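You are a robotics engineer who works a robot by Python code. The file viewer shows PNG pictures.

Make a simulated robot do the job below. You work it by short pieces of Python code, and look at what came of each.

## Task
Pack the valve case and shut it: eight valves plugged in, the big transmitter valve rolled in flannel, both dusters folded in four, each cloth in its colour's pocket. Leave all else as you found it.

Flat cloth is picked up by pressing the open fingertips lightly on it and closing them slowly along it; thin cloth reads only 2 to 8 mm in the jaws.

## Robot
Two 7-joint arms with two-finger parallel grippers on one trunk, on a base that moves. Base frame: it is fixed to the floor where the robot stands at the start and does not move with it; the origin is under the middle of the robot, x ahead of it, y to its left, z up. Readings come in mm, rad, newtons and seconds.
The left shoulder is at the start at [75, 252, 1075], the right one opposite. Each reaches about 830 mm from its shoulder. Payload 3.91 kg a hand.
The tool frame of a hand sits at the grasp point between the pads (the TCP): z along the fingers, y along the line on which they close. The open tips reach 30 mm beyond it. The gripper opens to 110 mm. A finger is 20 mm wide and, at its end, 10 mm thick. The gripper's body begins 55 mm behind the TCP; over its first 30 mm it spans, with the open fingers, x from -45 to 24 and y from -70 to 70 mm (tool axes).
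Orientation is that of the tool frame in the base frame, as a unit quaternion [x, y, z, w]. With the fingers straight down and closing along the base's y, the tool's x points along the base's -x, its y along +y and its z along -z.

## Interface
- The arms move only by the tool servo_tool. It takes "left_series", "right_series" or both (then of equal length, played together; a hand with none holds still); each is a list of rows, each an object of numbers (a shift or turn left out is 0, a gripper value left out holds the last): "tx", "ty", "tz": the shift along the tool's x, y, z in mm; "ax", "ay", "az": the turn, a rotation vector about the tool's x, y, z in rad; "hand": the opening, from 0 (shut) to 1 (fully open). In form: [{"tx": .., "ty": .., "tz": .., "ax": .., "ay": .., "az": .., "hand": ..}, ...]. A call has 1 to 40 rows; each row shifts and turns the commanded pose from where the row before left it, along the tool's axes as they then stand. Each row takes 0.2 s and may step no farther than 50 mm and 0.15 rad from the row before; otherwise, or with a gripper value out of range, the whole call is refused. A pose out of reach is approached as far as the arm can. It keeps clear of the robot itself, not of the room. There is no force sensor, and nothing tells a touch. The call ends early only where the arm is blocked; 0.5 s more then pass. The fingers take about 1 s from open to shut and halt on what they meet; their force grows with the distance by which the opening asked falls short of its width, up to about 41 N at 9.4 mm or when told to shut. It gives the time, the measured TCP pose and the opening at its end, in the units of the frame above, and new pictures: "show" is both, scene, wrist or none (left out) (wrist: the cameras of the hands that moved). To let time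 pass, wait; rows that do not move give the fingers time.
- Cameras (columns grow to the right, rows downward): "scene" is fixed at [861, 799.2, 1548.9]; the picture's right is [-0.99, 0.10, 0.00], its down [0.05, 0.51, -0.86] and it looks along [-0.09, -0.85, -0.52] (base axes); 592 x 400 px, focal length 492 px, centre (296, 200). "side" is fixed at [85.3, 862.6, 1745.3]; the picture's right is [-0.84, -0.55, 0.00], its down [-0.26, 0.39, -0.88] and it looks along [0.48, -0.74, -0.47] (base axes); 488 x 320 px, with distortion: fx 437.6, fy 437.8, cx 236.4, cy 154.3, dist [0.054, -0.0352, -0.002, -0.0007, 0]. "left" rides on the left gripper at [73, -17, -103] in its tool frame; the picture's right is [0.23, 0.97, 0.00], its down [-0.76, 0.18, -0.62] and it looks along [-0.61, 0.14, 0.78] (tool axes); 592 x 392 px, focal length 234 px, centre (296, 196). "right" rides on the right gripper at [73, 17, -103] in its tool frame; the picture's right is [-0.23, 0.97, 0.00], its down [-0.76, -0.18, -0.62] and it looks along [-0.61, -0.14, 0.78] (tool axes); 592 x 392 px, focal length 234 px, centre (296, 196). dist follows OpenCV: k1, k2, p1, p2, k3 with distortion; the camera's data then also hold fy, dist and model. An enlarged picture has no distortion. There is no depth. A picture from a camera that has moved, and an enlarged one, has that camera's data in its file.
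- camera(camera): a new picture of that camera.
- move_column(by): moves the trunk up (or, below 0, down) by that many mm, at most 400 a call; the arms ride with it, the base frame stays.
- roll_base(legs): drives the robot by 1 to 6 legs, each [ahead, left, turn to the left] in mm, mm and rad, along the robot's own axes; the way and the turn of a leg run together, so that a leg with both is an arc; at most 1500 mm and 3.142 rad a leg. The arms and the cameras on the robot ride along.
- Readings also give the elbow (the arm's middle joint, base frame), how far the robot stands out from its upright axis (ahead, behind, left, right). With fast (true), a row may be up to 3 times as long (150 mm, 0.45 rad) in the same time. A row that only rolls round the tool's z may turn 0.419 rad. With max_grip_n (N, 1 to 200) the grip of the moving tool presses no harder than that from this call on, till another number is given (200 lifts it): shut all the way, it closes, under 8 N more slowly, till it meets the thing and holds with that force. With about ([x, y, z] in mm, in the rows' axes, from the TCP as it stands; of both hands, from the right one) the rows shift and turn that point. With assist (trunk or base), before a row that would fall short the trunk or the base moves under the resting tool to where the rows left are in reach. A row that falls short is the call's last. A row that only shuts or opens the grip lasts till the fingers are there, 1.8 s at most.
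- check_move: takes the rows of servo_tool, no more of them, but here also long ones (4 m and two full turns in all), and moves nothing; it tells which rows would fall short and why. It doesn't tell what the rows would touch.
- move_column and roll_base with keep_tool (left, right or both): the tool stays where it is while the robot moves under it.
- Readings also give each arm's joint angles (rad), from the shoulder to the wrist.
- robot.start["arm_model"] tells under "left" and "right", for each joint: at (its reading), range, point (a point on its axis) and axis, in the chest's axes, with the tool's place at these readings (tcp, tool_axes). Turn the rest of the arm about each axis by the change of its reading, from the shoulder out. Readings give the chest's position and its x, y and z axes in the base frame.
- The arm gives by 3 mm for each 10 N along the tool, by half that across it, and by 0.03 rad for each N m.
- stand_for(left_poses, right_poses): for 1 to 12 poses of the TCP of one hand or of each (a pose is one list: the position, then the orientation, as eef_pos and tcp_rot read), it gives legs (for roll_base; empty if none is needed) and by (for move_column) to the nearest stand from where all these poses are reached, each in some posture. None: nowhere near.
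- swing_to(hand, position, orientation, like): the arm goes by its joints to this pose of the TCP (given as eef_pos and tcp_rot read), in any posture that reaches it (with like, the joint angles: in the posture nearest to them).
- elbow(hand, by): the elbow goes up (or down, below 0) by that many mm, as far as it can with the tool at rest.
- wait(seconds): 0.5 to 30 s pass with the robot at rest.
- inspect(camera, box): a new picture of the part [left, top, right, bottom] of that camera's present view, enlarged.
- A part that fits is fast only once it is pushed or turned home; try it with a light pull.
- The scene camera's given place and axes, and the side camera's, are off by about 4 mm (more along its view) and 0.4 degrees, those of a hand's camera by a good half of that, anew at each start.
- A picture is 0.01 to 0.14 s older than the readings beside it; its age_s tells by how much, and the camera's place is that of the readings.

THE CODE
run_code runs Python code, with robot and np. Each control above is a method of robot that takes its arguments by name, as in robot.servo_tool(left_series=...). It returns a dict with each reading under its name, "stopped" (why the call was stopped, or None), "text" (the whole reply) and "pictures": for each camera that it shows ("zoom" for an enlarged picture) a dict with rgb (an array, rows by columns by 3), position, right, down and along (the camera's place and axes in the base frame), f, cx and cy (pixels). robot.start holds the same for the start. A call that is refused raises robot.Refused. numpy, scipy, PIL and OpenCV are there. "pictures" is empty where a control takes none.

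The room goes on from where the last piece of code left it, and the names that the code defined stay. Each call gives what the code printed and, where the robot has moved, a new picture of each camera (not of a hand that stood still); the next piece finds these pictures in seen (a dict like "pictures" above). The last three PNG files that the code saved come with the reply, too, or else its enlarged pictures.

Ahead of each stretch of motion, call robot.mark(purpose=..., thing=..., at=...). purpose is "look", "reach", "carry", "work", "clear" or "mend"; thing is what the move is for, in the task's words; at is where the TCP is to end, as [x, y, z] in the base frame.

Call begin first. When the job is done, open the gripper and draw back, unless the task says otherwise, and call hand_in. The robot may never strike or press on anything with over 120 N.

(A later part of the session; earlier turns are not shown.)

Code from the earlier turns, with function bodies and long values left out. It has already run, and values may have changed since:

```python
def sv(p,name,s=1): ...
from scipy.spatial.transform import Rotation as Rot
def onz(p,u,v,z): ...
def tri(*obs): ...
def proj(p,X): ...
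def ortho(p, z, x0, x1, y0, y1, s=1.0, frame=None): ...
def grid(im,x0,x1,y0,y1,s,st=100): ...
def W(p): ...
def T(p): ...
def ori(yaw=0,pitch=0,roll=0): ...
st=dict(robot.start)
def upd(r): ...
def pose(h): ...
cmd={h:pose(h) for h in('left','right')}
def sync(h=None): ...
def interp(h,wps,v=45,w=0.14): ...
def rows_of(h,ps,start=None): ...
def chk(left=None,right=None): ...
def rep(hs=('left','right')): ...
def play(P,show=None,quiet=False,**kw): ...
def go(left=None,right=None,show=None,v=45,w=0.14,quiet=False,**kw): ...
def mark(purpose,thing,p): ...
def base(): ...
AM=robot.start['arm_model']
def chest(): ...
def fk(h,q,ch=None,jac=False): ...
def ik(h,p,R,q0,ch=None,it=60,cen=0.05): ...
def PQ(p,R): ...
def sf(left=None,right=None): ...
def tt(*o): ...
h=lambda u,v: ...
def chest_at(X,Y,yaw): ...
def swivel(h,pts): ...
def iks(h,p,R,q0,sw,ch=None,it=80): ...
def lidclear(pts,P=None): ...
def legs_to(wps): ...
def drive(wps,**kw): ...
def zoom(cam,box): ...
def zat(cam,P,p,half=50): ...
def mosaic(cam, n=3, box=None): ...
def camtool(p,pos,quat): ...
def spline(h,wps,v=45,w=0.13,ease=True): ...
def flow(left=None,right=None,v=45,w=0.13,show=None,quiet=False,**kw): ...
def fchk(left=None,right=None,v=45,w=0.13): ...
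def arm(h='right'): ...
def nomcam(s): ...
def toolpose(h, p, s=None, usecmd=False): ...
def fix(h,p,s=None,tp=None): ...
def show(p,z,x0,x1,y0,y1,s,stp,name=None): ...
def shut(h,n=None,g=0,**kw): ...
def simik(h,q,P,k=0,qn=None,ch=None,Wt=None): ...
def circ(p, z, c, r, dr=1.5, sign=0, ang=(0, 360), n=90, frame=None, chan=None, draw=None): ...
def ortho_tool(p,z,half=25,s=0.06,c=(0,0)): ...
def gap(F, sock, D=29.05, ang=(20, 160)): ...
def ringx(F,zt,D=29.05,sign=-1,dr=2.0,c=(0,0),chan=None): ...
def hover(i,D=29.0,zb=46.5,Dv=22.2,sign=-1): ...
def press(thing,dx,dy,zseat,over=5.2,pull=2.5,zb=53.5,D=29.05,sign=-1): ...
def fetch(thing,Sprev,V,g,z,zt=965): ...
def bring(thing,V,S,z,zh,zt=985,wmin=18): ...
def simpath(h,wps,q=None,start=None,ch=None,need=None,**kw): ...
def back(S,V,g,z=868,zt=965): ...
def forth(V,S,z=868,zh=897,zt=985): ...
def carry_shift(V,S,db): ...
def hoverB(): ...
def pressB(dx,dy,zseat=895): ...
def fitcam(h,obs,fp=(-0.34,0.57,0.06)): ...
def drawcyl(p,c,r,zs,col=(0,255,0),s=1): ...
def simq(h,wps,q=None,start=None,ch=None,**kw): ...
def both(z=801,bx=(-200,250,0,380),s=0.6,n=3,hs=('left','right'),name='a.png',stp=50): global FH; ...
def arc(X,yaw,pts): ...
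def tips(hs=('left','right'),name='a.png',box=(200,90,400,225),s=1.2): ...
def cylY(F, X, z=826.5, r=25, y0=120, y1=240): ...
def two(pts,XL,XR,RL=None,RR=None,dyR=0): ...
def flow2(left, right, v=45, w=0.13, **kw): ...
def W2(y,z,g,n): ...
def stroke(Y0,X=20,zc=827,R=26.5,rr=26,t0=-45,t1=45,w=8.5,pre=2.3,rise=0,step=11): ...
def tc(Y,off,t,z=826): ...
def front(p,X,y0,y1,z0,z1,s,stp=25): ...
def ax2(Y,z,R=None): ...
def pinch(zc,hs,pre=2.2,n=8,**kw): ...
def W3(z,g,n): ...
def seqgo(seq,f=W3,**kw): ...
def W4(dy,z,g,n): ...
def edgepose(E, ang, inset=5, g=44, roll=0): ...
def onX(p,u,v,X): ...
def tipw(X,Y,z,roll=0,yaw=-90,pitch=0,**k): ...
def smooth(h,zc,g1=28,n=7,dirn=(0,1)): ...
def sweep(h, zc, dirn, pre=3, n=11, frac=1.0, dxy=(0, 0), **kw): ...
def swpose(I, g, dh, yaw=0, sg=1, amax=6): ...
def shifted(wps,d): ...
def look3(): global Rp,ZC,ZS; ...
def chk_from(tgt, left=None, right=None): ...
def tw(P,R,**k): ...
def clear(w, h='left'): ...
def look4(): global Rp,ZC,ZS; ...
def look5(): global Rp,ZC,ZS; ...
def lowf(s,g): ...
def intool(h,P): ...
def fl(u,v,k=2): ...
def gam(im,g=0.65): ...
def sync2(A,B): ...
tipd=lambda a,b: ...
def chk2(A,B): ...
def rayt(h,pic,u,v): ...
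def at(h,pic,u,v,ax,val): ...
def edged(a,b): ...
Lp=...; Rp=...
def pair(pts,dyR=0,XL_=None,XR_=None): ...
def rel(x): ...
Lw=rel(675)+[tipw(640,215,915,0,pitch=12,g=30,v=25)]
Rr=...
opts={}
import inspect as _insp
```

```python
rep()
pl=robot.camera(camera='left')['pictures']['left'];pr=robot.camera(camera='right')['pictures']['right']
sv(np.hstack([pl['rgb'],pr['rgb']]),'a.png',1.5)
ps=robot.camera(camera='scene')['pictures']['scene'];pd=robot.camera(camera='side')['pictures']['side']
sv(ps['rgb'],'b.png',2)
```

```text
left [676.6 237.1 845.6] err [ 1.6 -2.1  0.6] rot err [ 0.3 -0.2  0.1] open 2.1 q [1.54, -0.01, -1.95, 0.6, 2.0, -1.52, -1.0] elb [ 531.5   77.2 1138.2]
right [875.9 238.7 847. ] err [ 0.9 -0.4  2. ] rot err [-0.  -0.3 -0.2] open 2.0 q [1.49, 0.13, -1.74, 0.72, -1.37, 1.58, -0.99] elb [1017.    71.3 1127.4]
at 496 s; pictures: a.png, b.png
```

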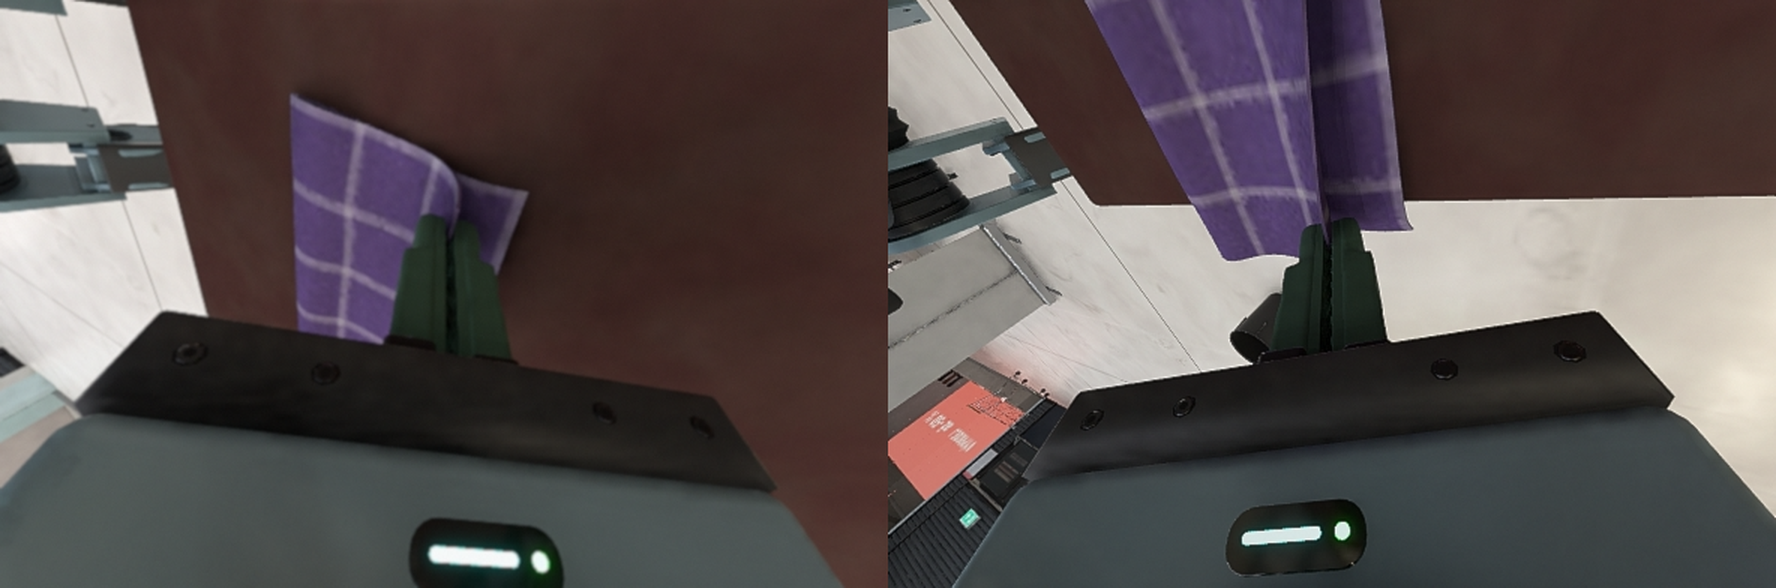

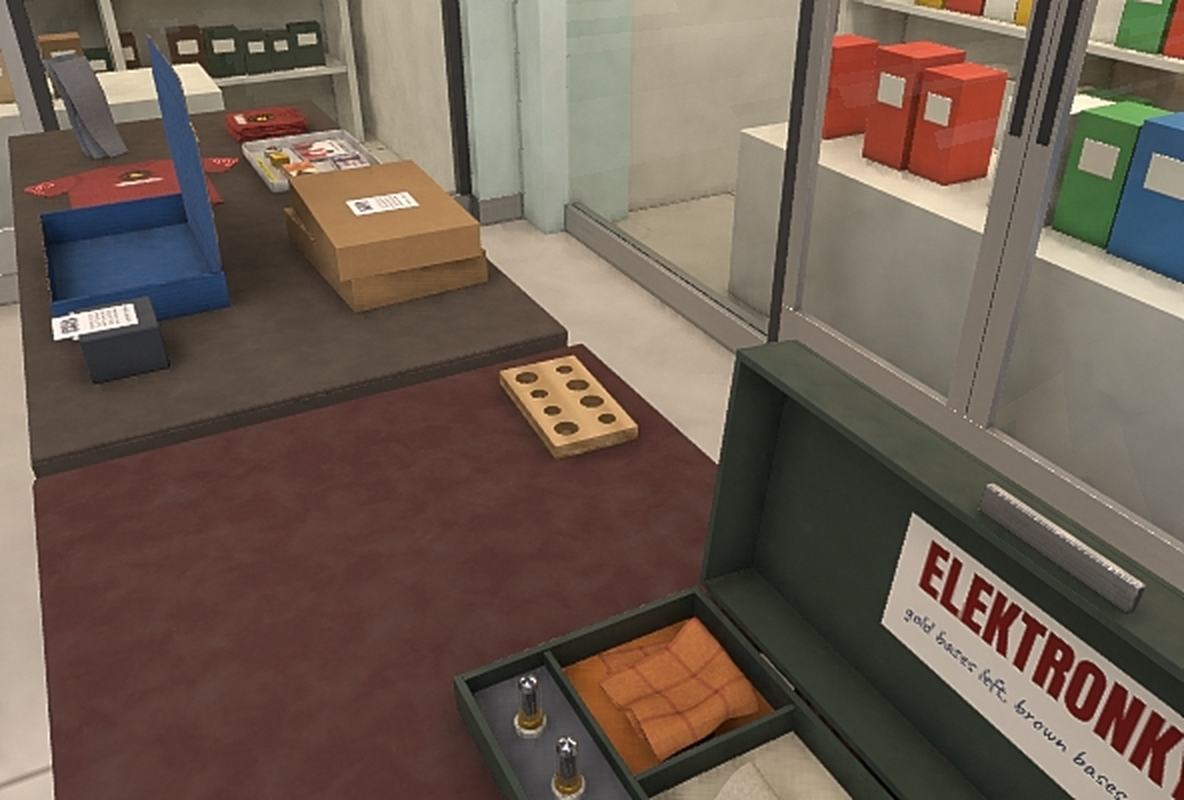

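```python
mark('clear','purple duster',opts['d'][-1]['p'])
Lw=rel(675)+[tipw(640,215,915,0,pitch=12,g=30,v=25)]
flow(left=Lw,right=opts['d'])
pr=fix('right',mosaic('right',3,(0,0,592,290)));pl=fix('left',mosaic('left',3,(0,0,592,290)))
sv(pr['rgb'],'a.png',1);sv(pl['rgb'],'b.png',1)
```

```text
t 501.0
left [635.4 213.  945.7] err [ 1.6 -2.   1.4] rot err [-0.1 -0.1 -0.2] open 29.3 q [1.9, 0.52, -2.04, 1.66, 1.75, -0.96, -0.52] elb [ 358.5   60.5 1255.1]
right [950.6 188.3 812.9] err [ 0.7  0.3 -0.2] rot err [ 0.2 -0.1  0.1] open 53.9 q [0.91, 0.62, -1.23, 0.87, -0.38, 1.3, -0.6] elb [1171.6  -57.8 1020.9]
at 501 s; pictures: scene, right, left, side, a.png, b.png
```

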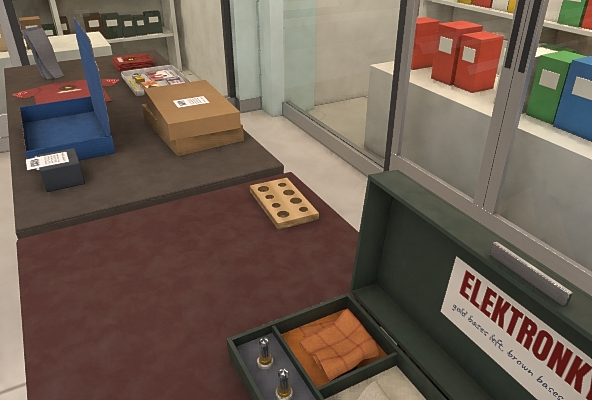

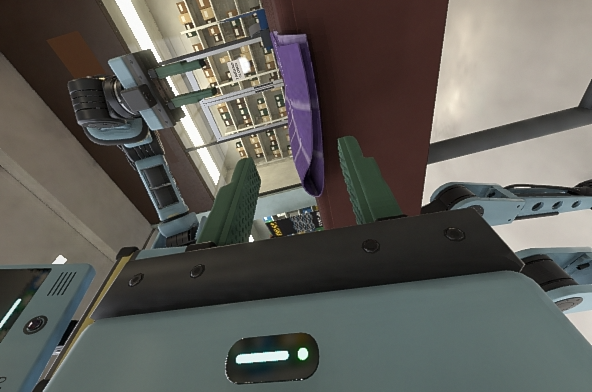

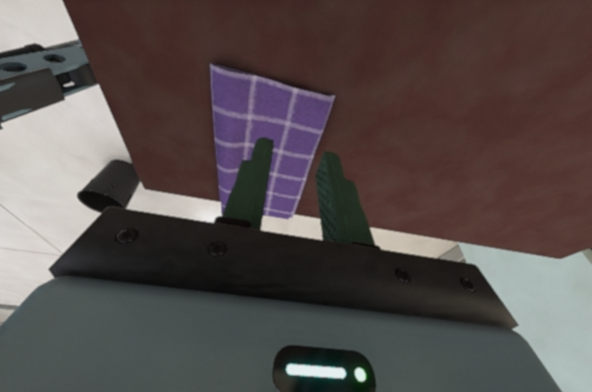

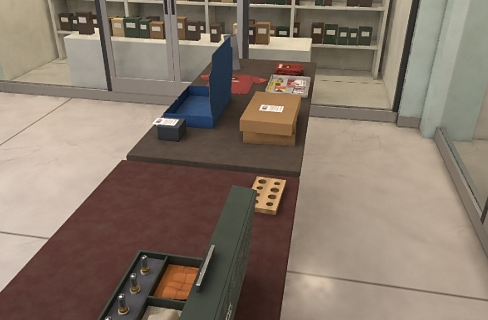

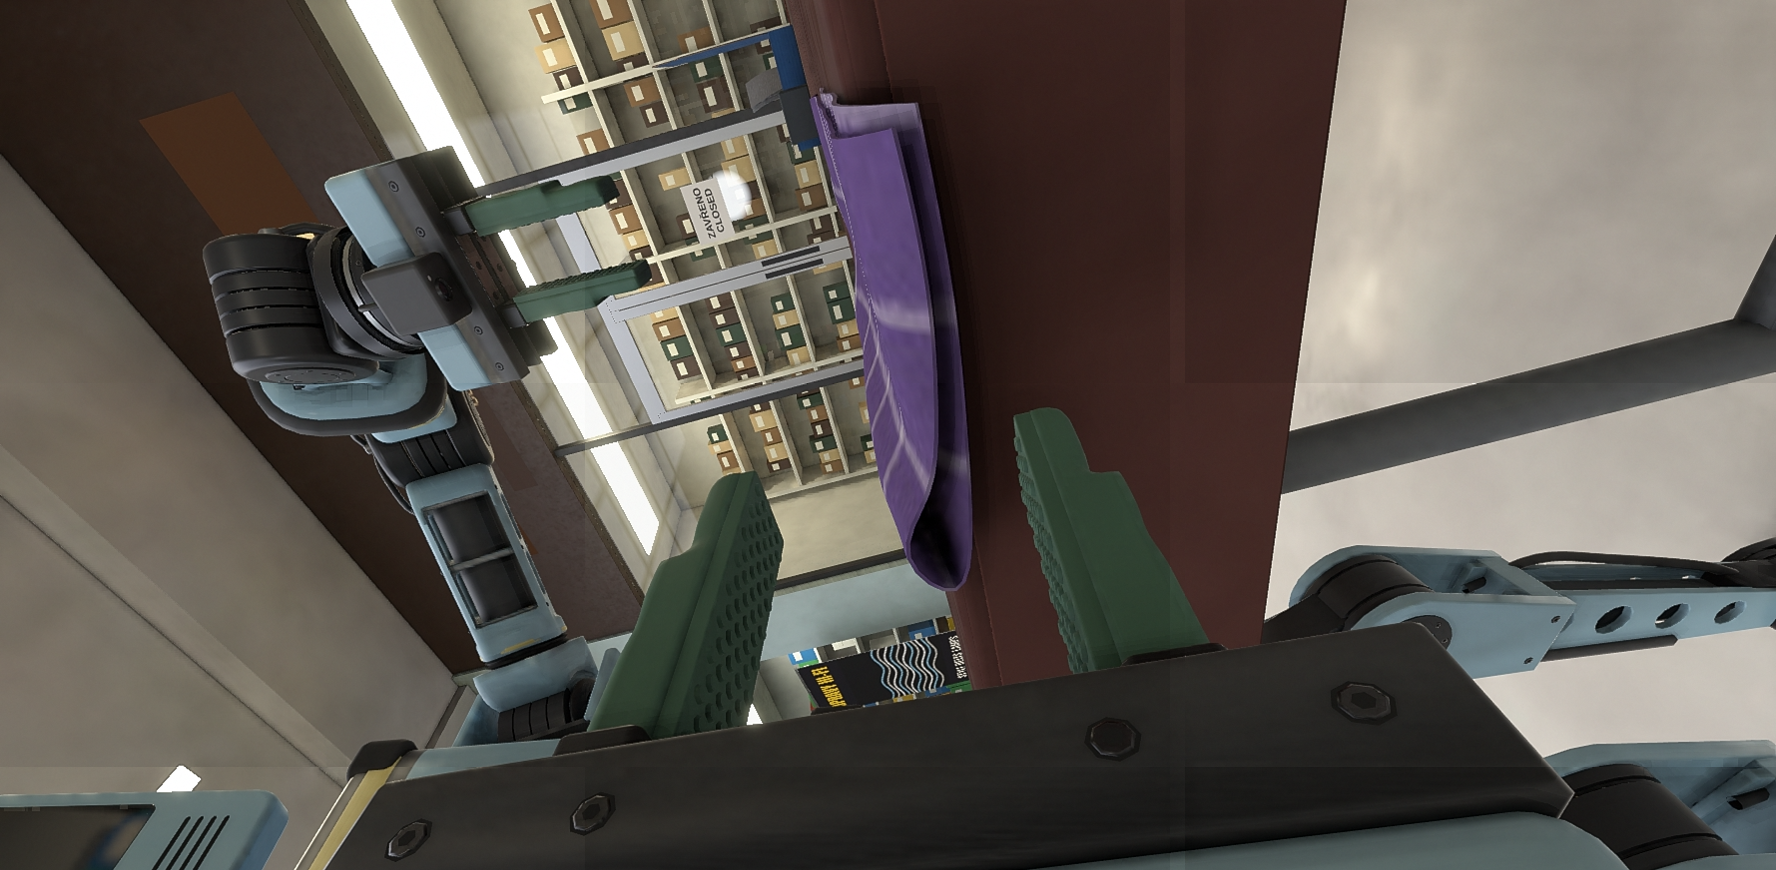

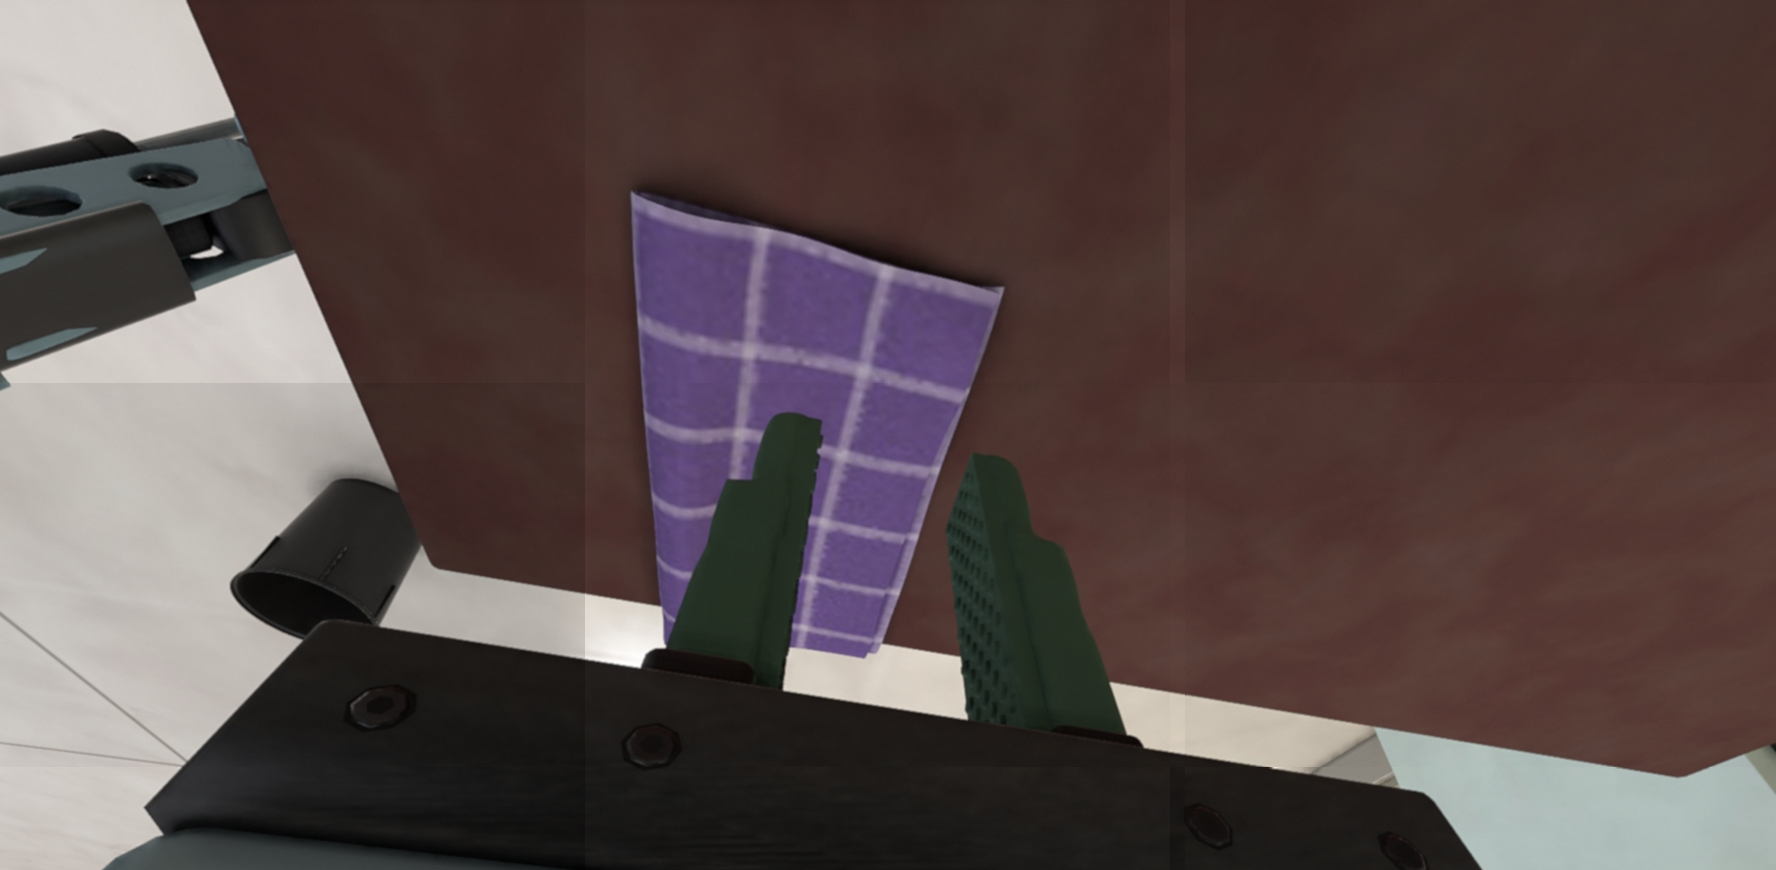

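```python
print(tt((pr,893,129),(pl,866,657)),tt((pr,918,103),(pl,879,652)))
for uv in[(633,191),(1003,288)]: print(onz(pl,*uv,803))
for uv in[(432,568),(660,607),(888,645),(1680,777)]: print('table end',onz(pl,*uv,800))
for uv in[(950,590),(910,545),(972,540),(935,330),(958,330)]: print(uv,onX(pr,*uv,892))
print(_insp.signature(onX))
for uv in[(790,0),(950,610),(975,685)]: print('edge',uv,onX(pr,*uv,866))
sv(show(pl,803,600,950,80,300,0.3,20),'a.png')
sv(gam(pr['rgb'][0:700,700:1200]),'b.png',1.6)
```

```text
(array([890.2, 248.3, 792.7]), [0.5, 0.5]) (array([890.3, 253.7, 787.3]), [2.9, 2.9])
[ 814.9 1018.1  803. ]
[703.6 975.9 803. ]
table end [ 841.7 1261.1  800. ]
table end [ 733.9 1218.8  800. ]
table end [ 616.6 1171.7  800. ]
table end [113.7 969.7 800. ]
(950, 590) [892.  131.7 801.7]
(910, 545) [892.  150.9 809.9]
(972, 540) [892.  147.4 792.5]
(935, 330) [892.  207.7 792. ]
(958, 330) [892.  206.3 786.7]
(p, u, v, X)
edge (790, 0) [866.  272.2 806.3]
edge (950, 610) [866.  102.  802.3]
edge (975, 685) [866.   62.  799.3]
at 501 s; pictures: a.png, b.png
```

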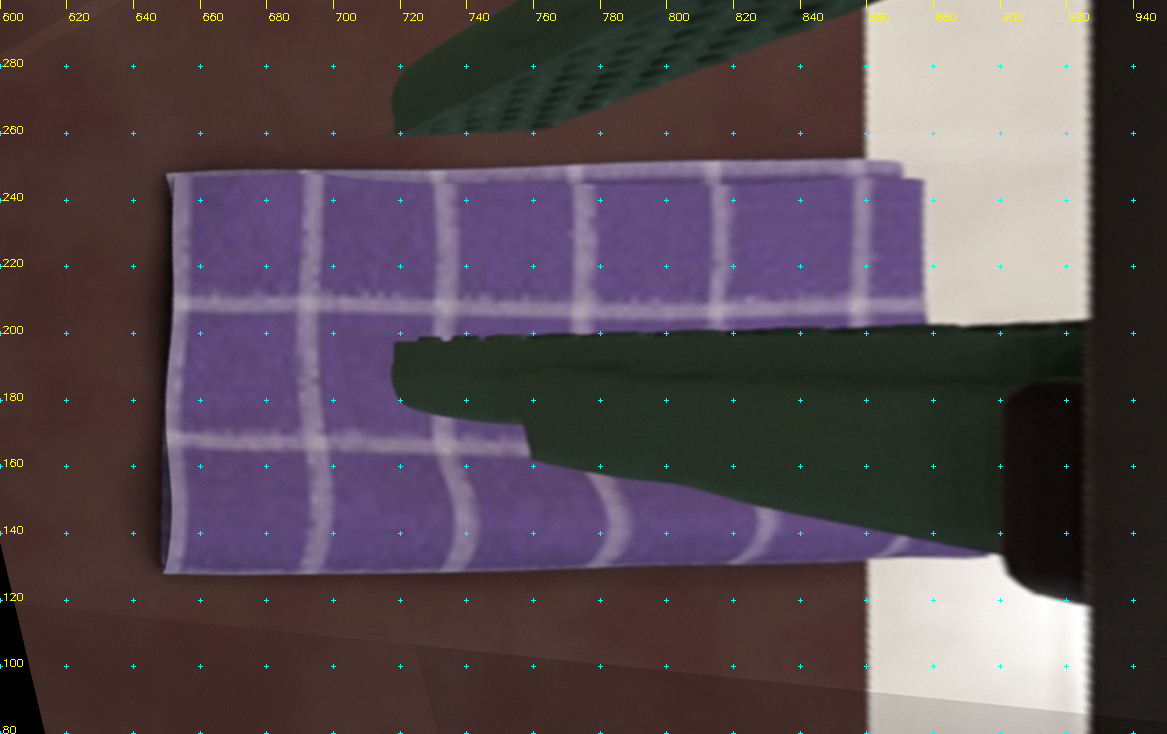

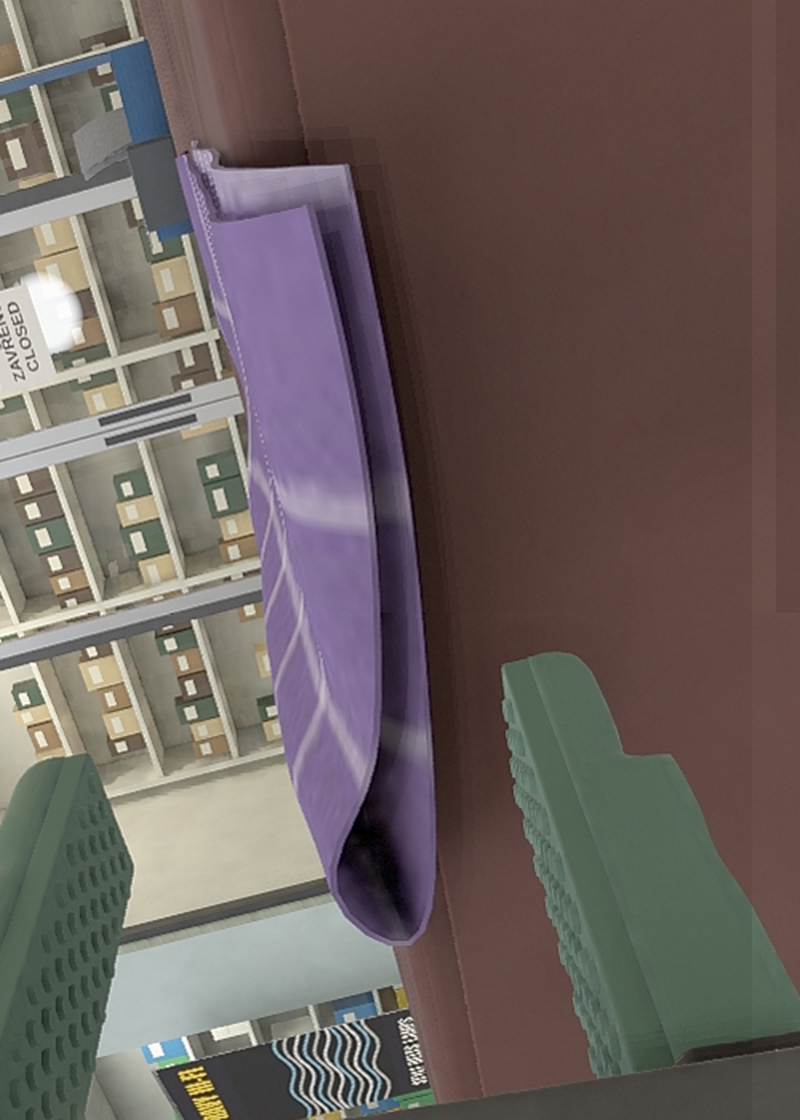

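```python
b=base();print(b)
G=[tipw(890,188,803,84,-180,g=46,v=14),tipw(873,188,800,84,-180,g=36,v=8)]
lift180=G+[tipw(866,188,850,66,-180,g=0,v=20),tipw(835,188,935,35,-180,v=28),tipw(800,188,1010,8,-180,v=30),tipw(800,188,1060,0,-180,v=30)]
fchk(right=lift180+[tipw(880,200,1130,0,-90),tipw(930,230,1135,0,0)])
print(st.keys())
```

```text
[ 749.  -263.3   -0.3]
43 rows: every row is in reach
dict_keys(['stopped', 'text', 't', 'left_eef_pos', 'left_tcp_rot', 'left_opening', 'left_joint angles', 'left_elbow', 'right_eef_pos', 'right_tcp_rot', 'right_opening', 'right_joint angles', 'right_elbow', 'trunk travel left (down, up)', 'robot x, y, heading', 'stands out', 'chest position', 'chest axes', 'pictures', 'arm_model', "right joints allow a turn about the tool's z of", 'cut short', "left joints allow a turn about the tool's z of"])
at 501 s; pictures: scene, side
```

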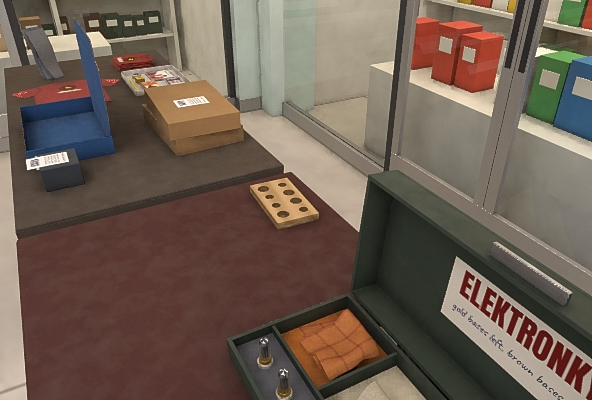

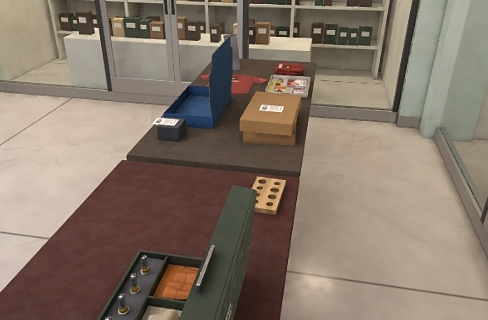

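```python
def lay(yaw,X0=428,Yc=531):
    s=-1 if yaw==0 else 1
    return [tipw(X0,Yc,1130,0,yaw),tipw(X0,Yc,1030,0,yaw),tipw(X0-60,Yc,975,0,yaw),tipw(X0-135,Yc,906,0,yaw),tipw(X0-105,Yc,886,s*25,yaw),tipw(X0-58,Yc,861,s*38,yaw),tipw(X0-28,Yc,840,s*40,yaw),tipw(X0+5,Yc,885,s*35,yaw)]
for bx in(170,230,290):
    d=np.array([bx,-57])-b[:2]
    for yaw in(0,-180):
        pre=lift180+([tipw(850,200,1130,0,-90)] if yaw==0 else [])
        print(bx,yaw,end=' ');fchk(right=pre+shifted(lay(yaw),d))
        try: simq('right',pre+shifted(lay(yaw)[:-1],d))
        except Exception as e: print(e)
```

```text
170 0 56 rows: right hand would fall short: row 27, 28 (row 27: joint 7 at its end (1 is at the shoulder); short by 25.0 mm and 0.07 rad; another posture of the arm reaches the last pose; with assist the robot looks for a place from which the rows are in reach)
55 end q [1.34, 0.5, -1.32, 0.66, -1.1, 1.24, -3.0] elbow [1136.4   32.9 1108.1] low elbow 1011 margin 0.0 j 7 err 0.0
170 -180 38 rows: every row is in reach
37 end q [1.44, 0.51, -1.64, 0.66, -0.81, 1.16, -0.14] elbow [1138.1   40.5 1127.9] low elbow 1010 margin 0.47 j 6 err 0.0
230 0 56 rows: every row is in reach
55 end q [1.35, 0.45, -1.38, 0.77, -1.11, 1.15, -3.0] elbow [1122.3   38.5 1106.5] low elbow 1011 margin 0.0 j 7 err 0.0
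230 -180 37 rows: every row is in reach
36 end q [1.44, 0.46, -1.64, 0.77, -0.86, 1.07, -0.02] elbow [1123.6   46.6 1126.8] low elbow 1010 margin 0.47 j 2 err 0.0
290 0 56 rows: every row is in reach
55 end q [1.36, 0.37, -1.41, 0.8, -1.14, 1.08, -3.0] elbow [1096.3   47.3 1104.5] low elbow 1011 margin 0.0 j 7 err 0.0
290 -180 36 rows: every row is in reach
35 end q [1.45, 0.37, -1.65, 0.8, -0.9, 1.0, 0.08] elbow [1097.2   55.5 1124.8] low elbow 1011 margin 0.28 j 2 err 0.0
at 501 s; pictures: scene, side
```

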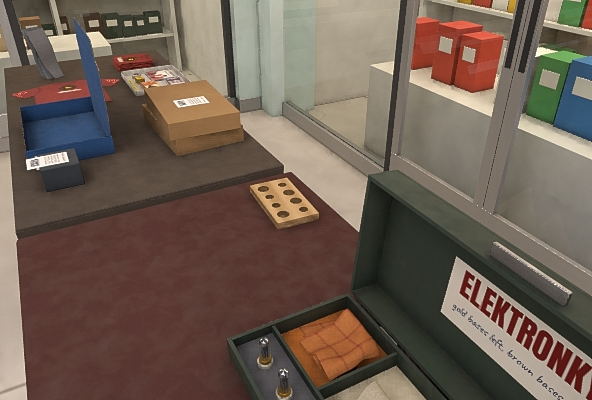

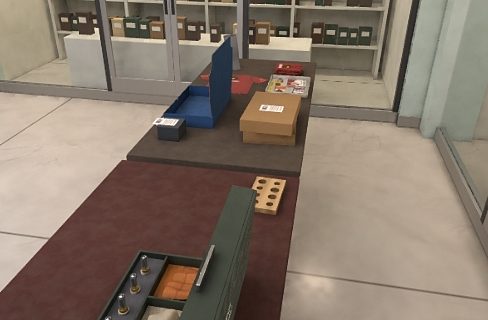

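```python
def Rp(phi,yaw=0): return (Rot.from_euler('z',yaw,degrees=True)*Rot.from_euler('y',phi,degrees=True)).as_matrix()@ori(-180,-10,0)
def pw(X,Y,z,phi=0,yaw=0,**k): return tw([X,Y,z],Rp(phi,yaw),**k)
print(np.round(Rp(84),2))
G=[pw(892,189,801,84,g=48,v=14),pw(874,191,799,84,g=36,v=8)]
if fchk(right=G):
    mark('reach','purple duster',G[-1]['p'])
    flow(right=G)
    pr=fix('right',mosaic('right',3,(150,0,450,290)));sv(gam(pr['rgb']),'a.png',1.2)
    z=zoom('left',[200,160,360,266]);sv(gam(z['rgb']),'b.png',1.5)
```

```text
[[ 0.2  0.1 -1. ]
 [ 1.   0.   0.2]
 [ 0.  -1.  -0.1]]
6 rows: every row is in reach
t 502.7
right [904.9 186.4 804.7] err [1.5 0.7 2.6] rot err [ 0.2 -0.3  0.1] open 36.2 q [0.81, 0.64, -1.2, 1.09, -0.3, 0.98, -0.65] elb [1183.6  -80.9 1005.3]
at 503 s; pictures: scene, right, side, a.png, b.png
```

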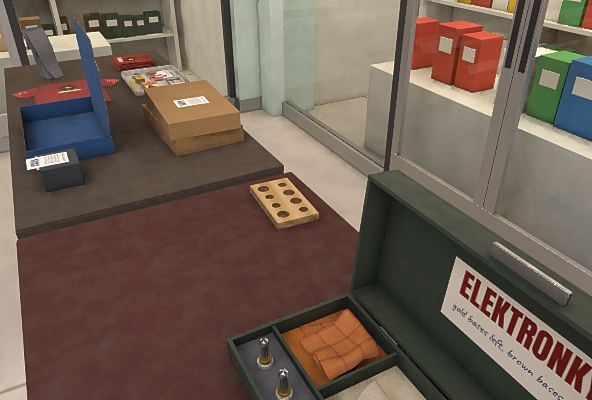

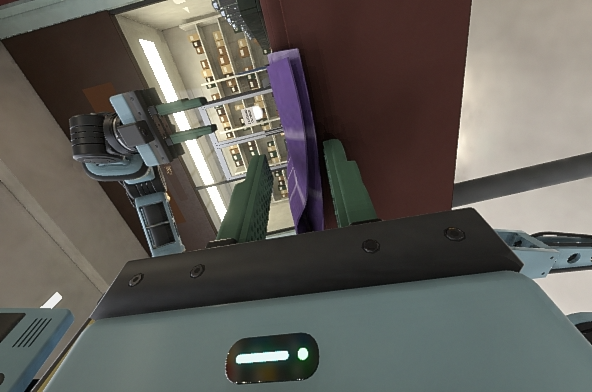

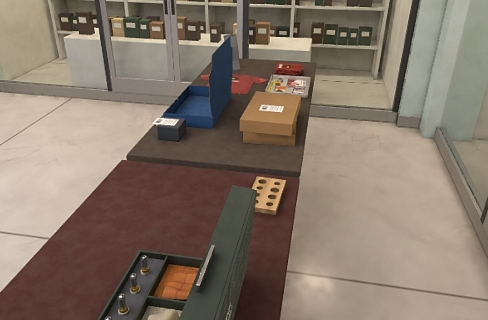

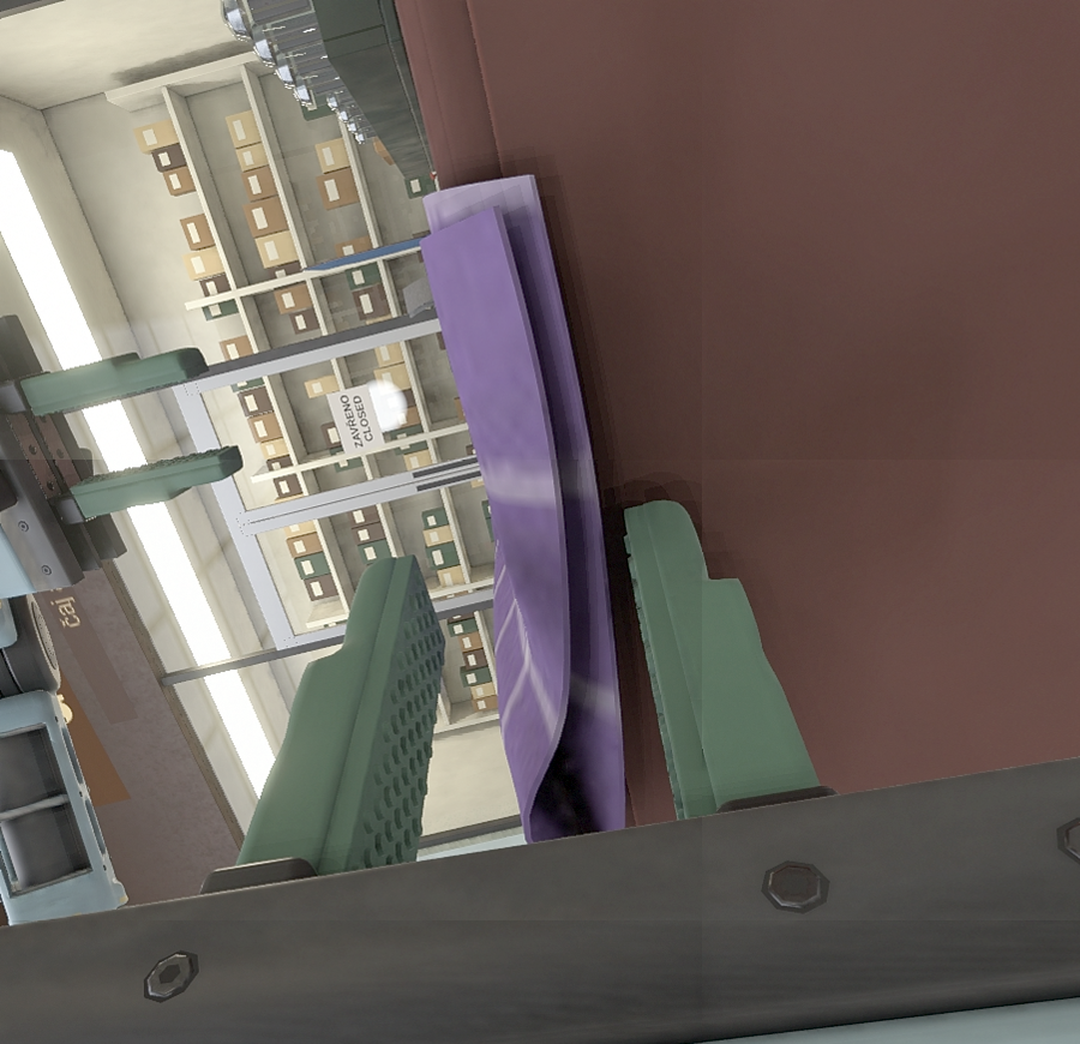

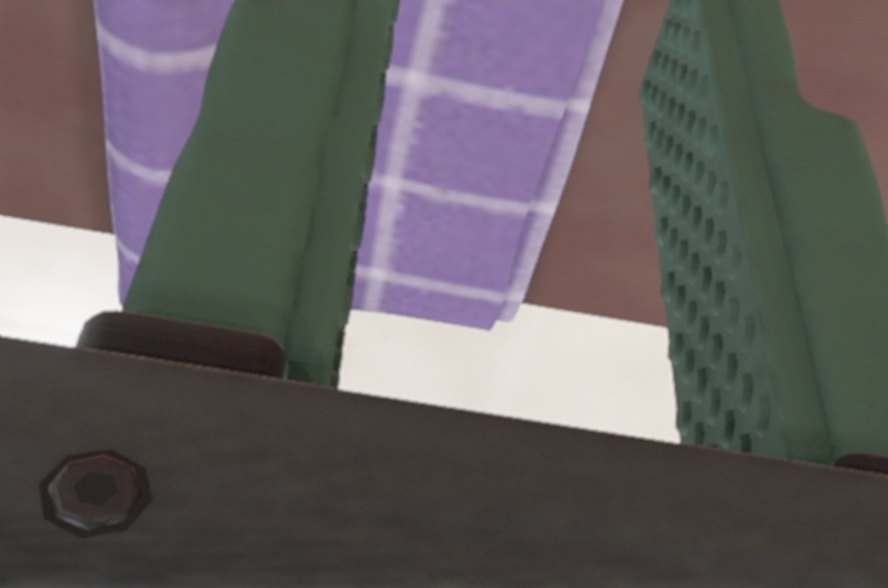

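```python
mark('reach','purple duster',pw(871.5,191,799,84)['p'])
flow(right=[pw(871.5,191,799,84,g=22,n=2),pw(871.5,191,799.5,84,g=0,n=4)],quiet=True)
play({'right':[(cmd['right'][0],cmd['right'][1],0.0)]*2})
z=zoom('right',[220,60,400,240]);sv(gam(z['rgb']),'a.png',1.5)
```

```text
t 504.2
right [902.6 185.7 804.4] err [ 1.7 -0.1  1.8] rot err [-0.   0.   0.2] open 2.7 q [0.81, 0.64, -1.2, 1.09, -0.3, 0.98, -0.65] elb [1178.5  -81.9 1005.9]
at 504 s; pictures: scene, right, side, a.png
```

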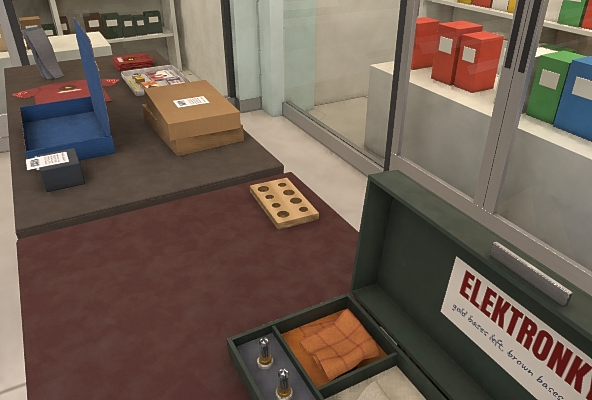

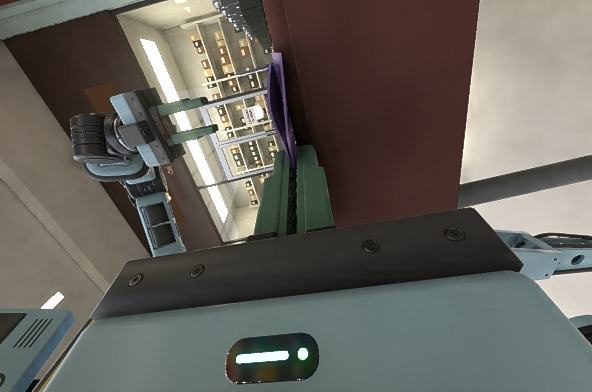

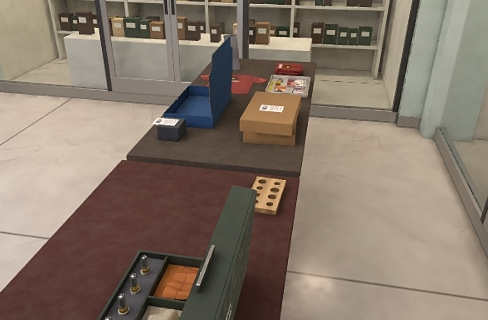

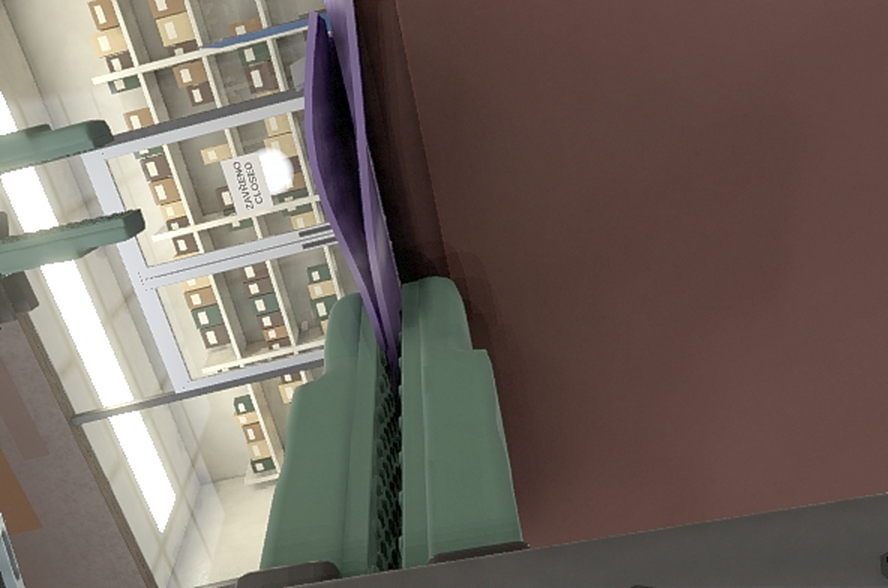

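```python
dx,dy=b[0]-230,b[1]+57
Rw=[pw(868,191,850,66,v=16),pw(848,191,935,35,v=24),pw(822,192,1010,10,v=26),pw(830,215,1075,0,v=28),pw(428+dx,528+dy,1140,0,v=32)]
Lw=[tipw(120+dx,400+dy,990,0,-62,0,g=40,v=20)]
if fchk(left=Lw,right=Rw,w=0.11):
    mark('carry','purple duster',Rw[-1]['p'])
    flow(left=Lw,right=Rw,w=0.11)
    pr=fix('right',mosaic('right',3,(100,0,500,290)));pl=fix('left',mosaic('left',3,(100,0,500,290)))
    sv(np.hstack([gam(pl['rgb']),gam(pr['rgb'])]),'a.png',0.8)
```

```text
22 rows: every row is in reach
t 509.1
left [ 639.7  191.6 1022. ] err [ 0.7 -2.1  2. ] rot err [0.3 0.  0. ] open 39.7 q [2.13, 0.43, -2.08, 1.76, 1.82, -1.17, 0.12] elb [ 384.6   60.8 1325.4]
right [ 947.9  314.9 1171.6] err [ 0.9 -1.5  2.1] rot err [0.2 0.1 0. ] open 2.6 q [2.36, 0.44, -2.15, 1.32, -1.12, 1.29, 0.71] elb [1123.7   28.3 1388. ]
at 512 s; pictures: scene, right, left, side, a.png
```

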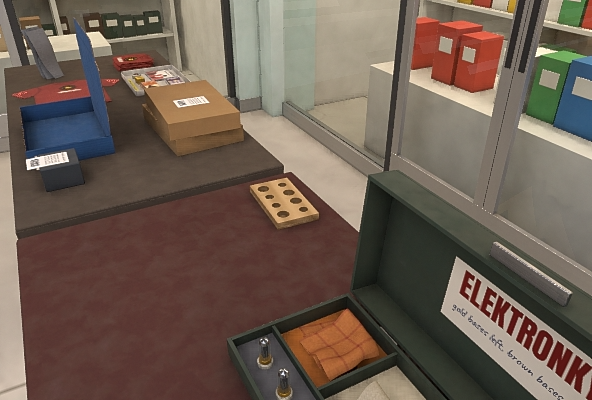

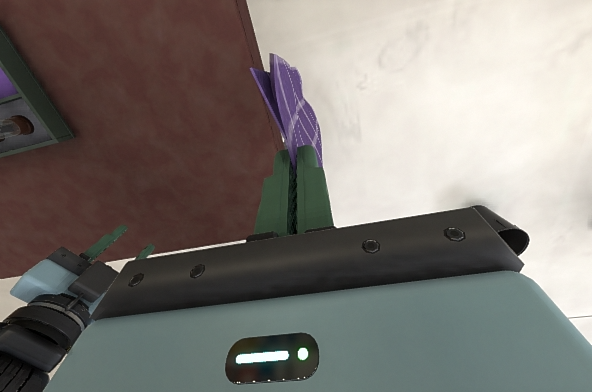

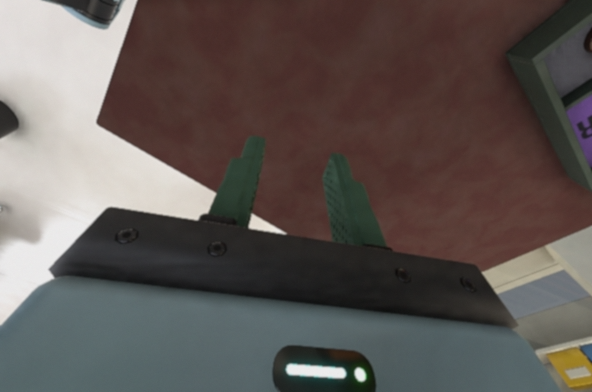

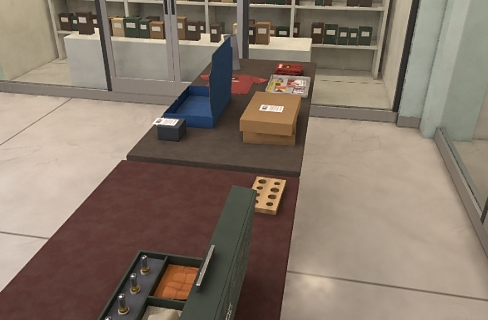

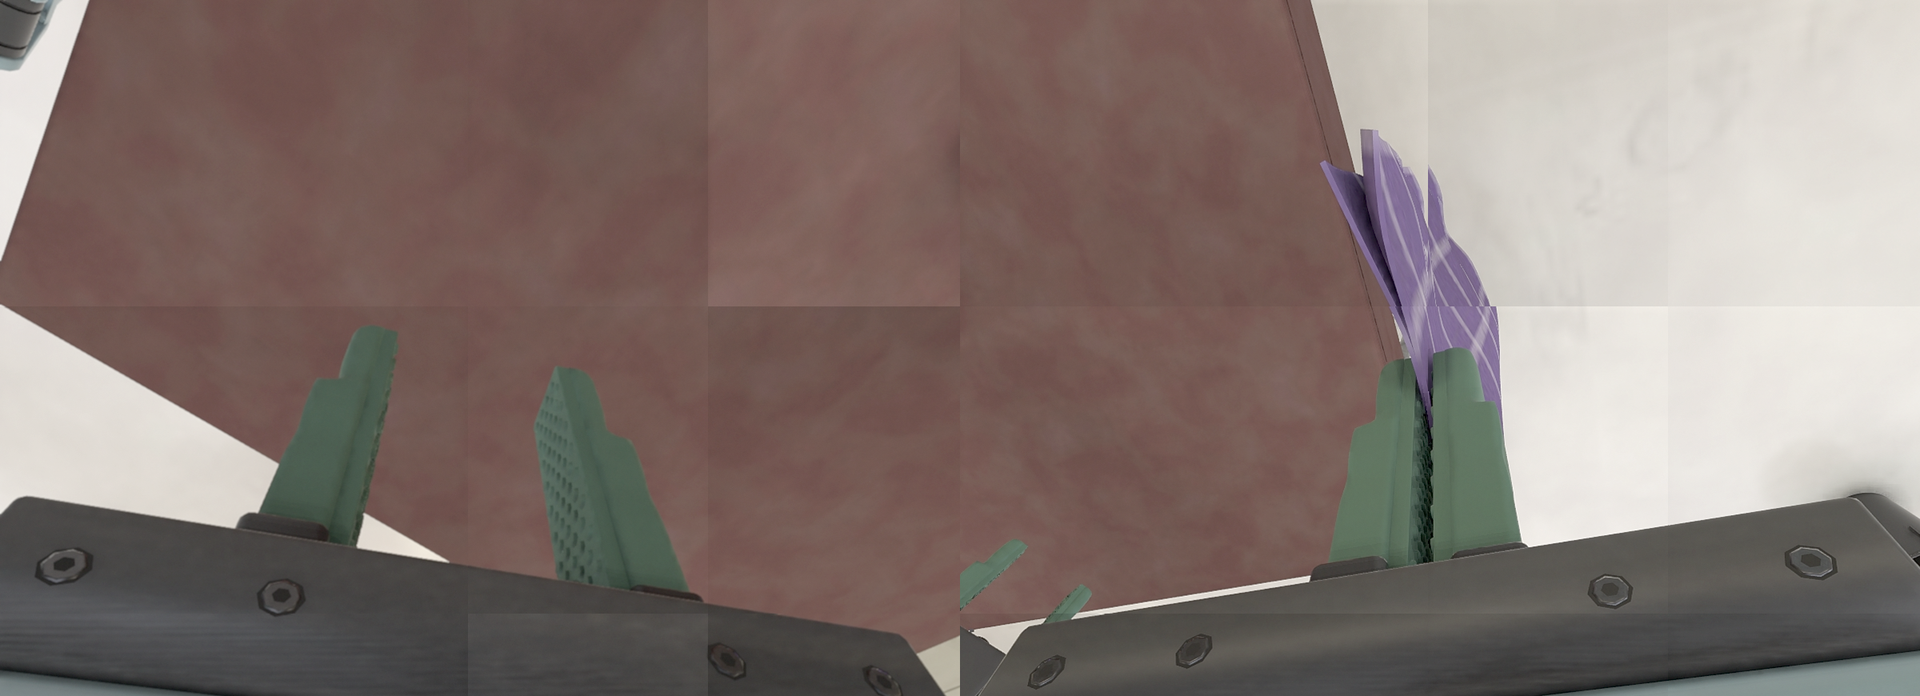

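```python
print(st['stands out'])
mark('carry','purple duster',pw(428,528,1140)['p'])
drive([(460,-263,0),(230,-57,0)]);rep()
pr=robot.camera(camera='right')['pictures']['right'];pl=robot.camera(camera='left')['pictures']['left']
sv(np.hstack([gam(pl['rgb']),gam(pr['rgb'])]),'a.png',1.5)
```

```text
[662.0, 280.0, 442.0, 452.0]
t 517.4 base [232.9 -59.9  -0.2] stopped None out [663.0, 280.0, 444.0, 450.0]
left [ 119.2  397.7 1021.4] err [0. 0. 0.] rot err [0. 0. 0.] open 39.7 q [2.13, 0.44, -2.08, 1.76, 1.82, -1.17, 0.12] elb [-133.9  265.  1323.4]
right [ 426.8  522.5 1169.5] err [0. 0. 0.] rot err [0. 0. 0.] open 2.6 q [2.36, 0.44, -2.15, 1.32, -1.12, 1.29, 0.71] elb [ 603.8  237.6 1385.6]
at 518 s; pictures: scene, right, left, side, a.png
```

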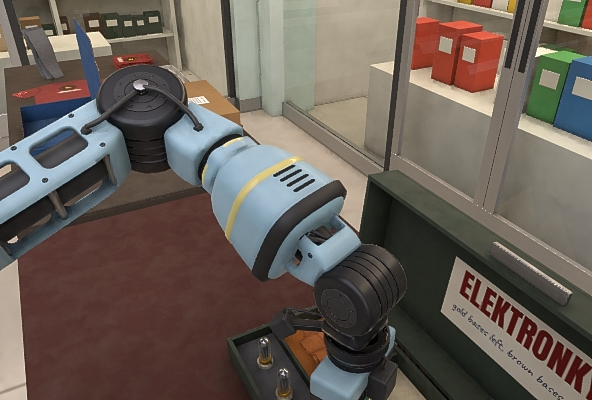

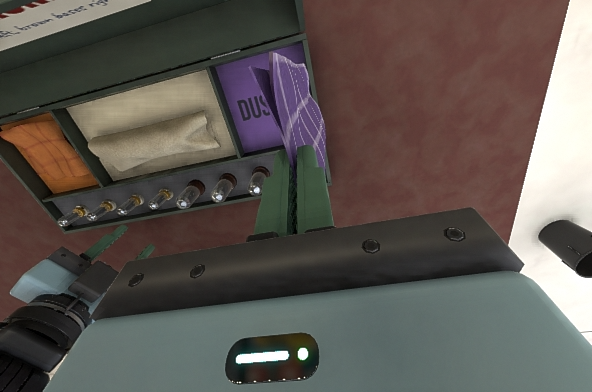

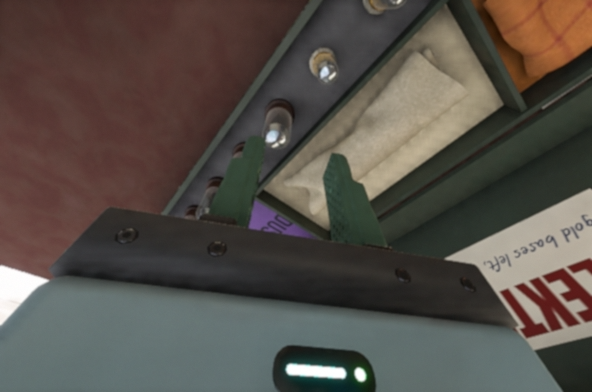

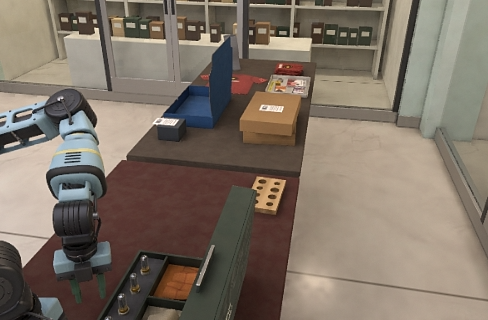

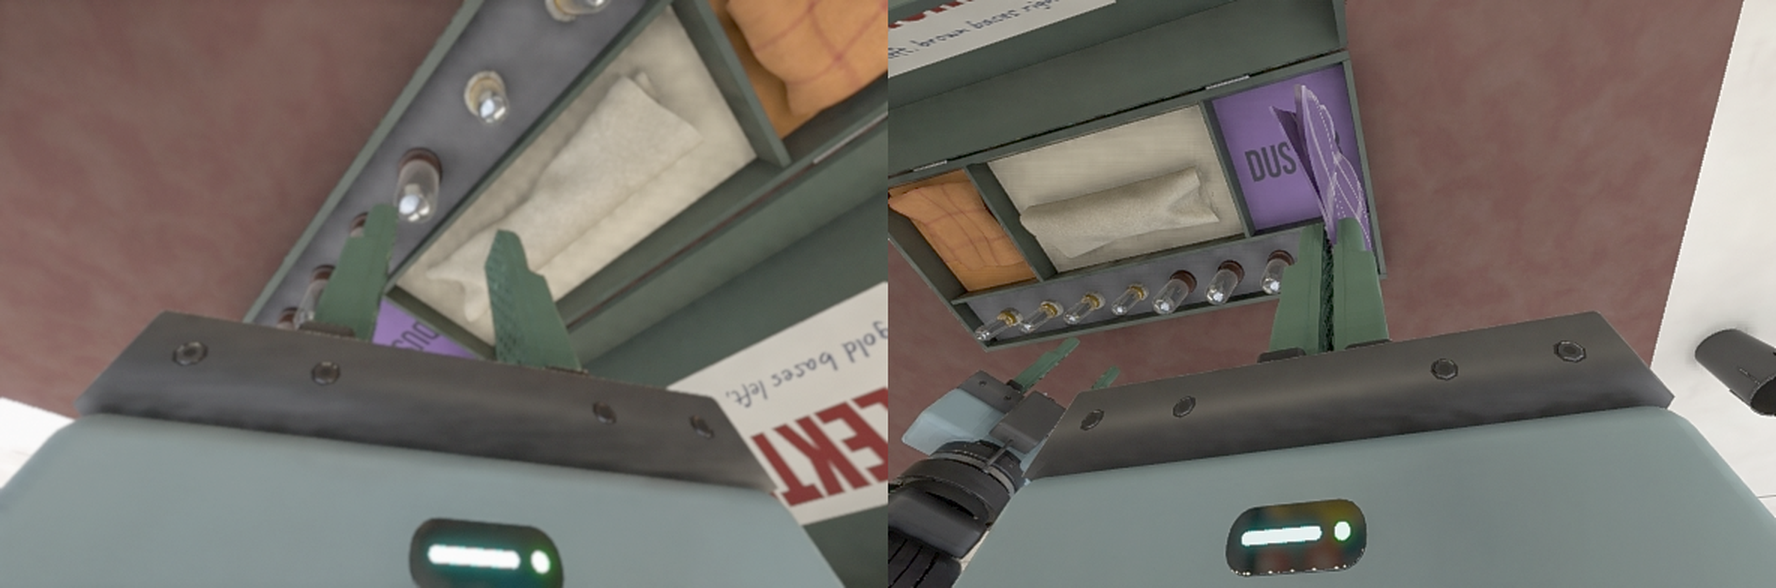

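```python
pr0=fix('right',mosaic('right',4,(130,0,400,260)))
sv(gam(pr0['rgb']),'a.png',1.2)
sv(np.hstack([gam(show(pr0,811,250,490,400,680,0.3,20)),gam(show(pr0,847,250,490,400,680,0.3,20))]),'b.png')
```

```text
at 520 s; pictures: a.png, b.png
```

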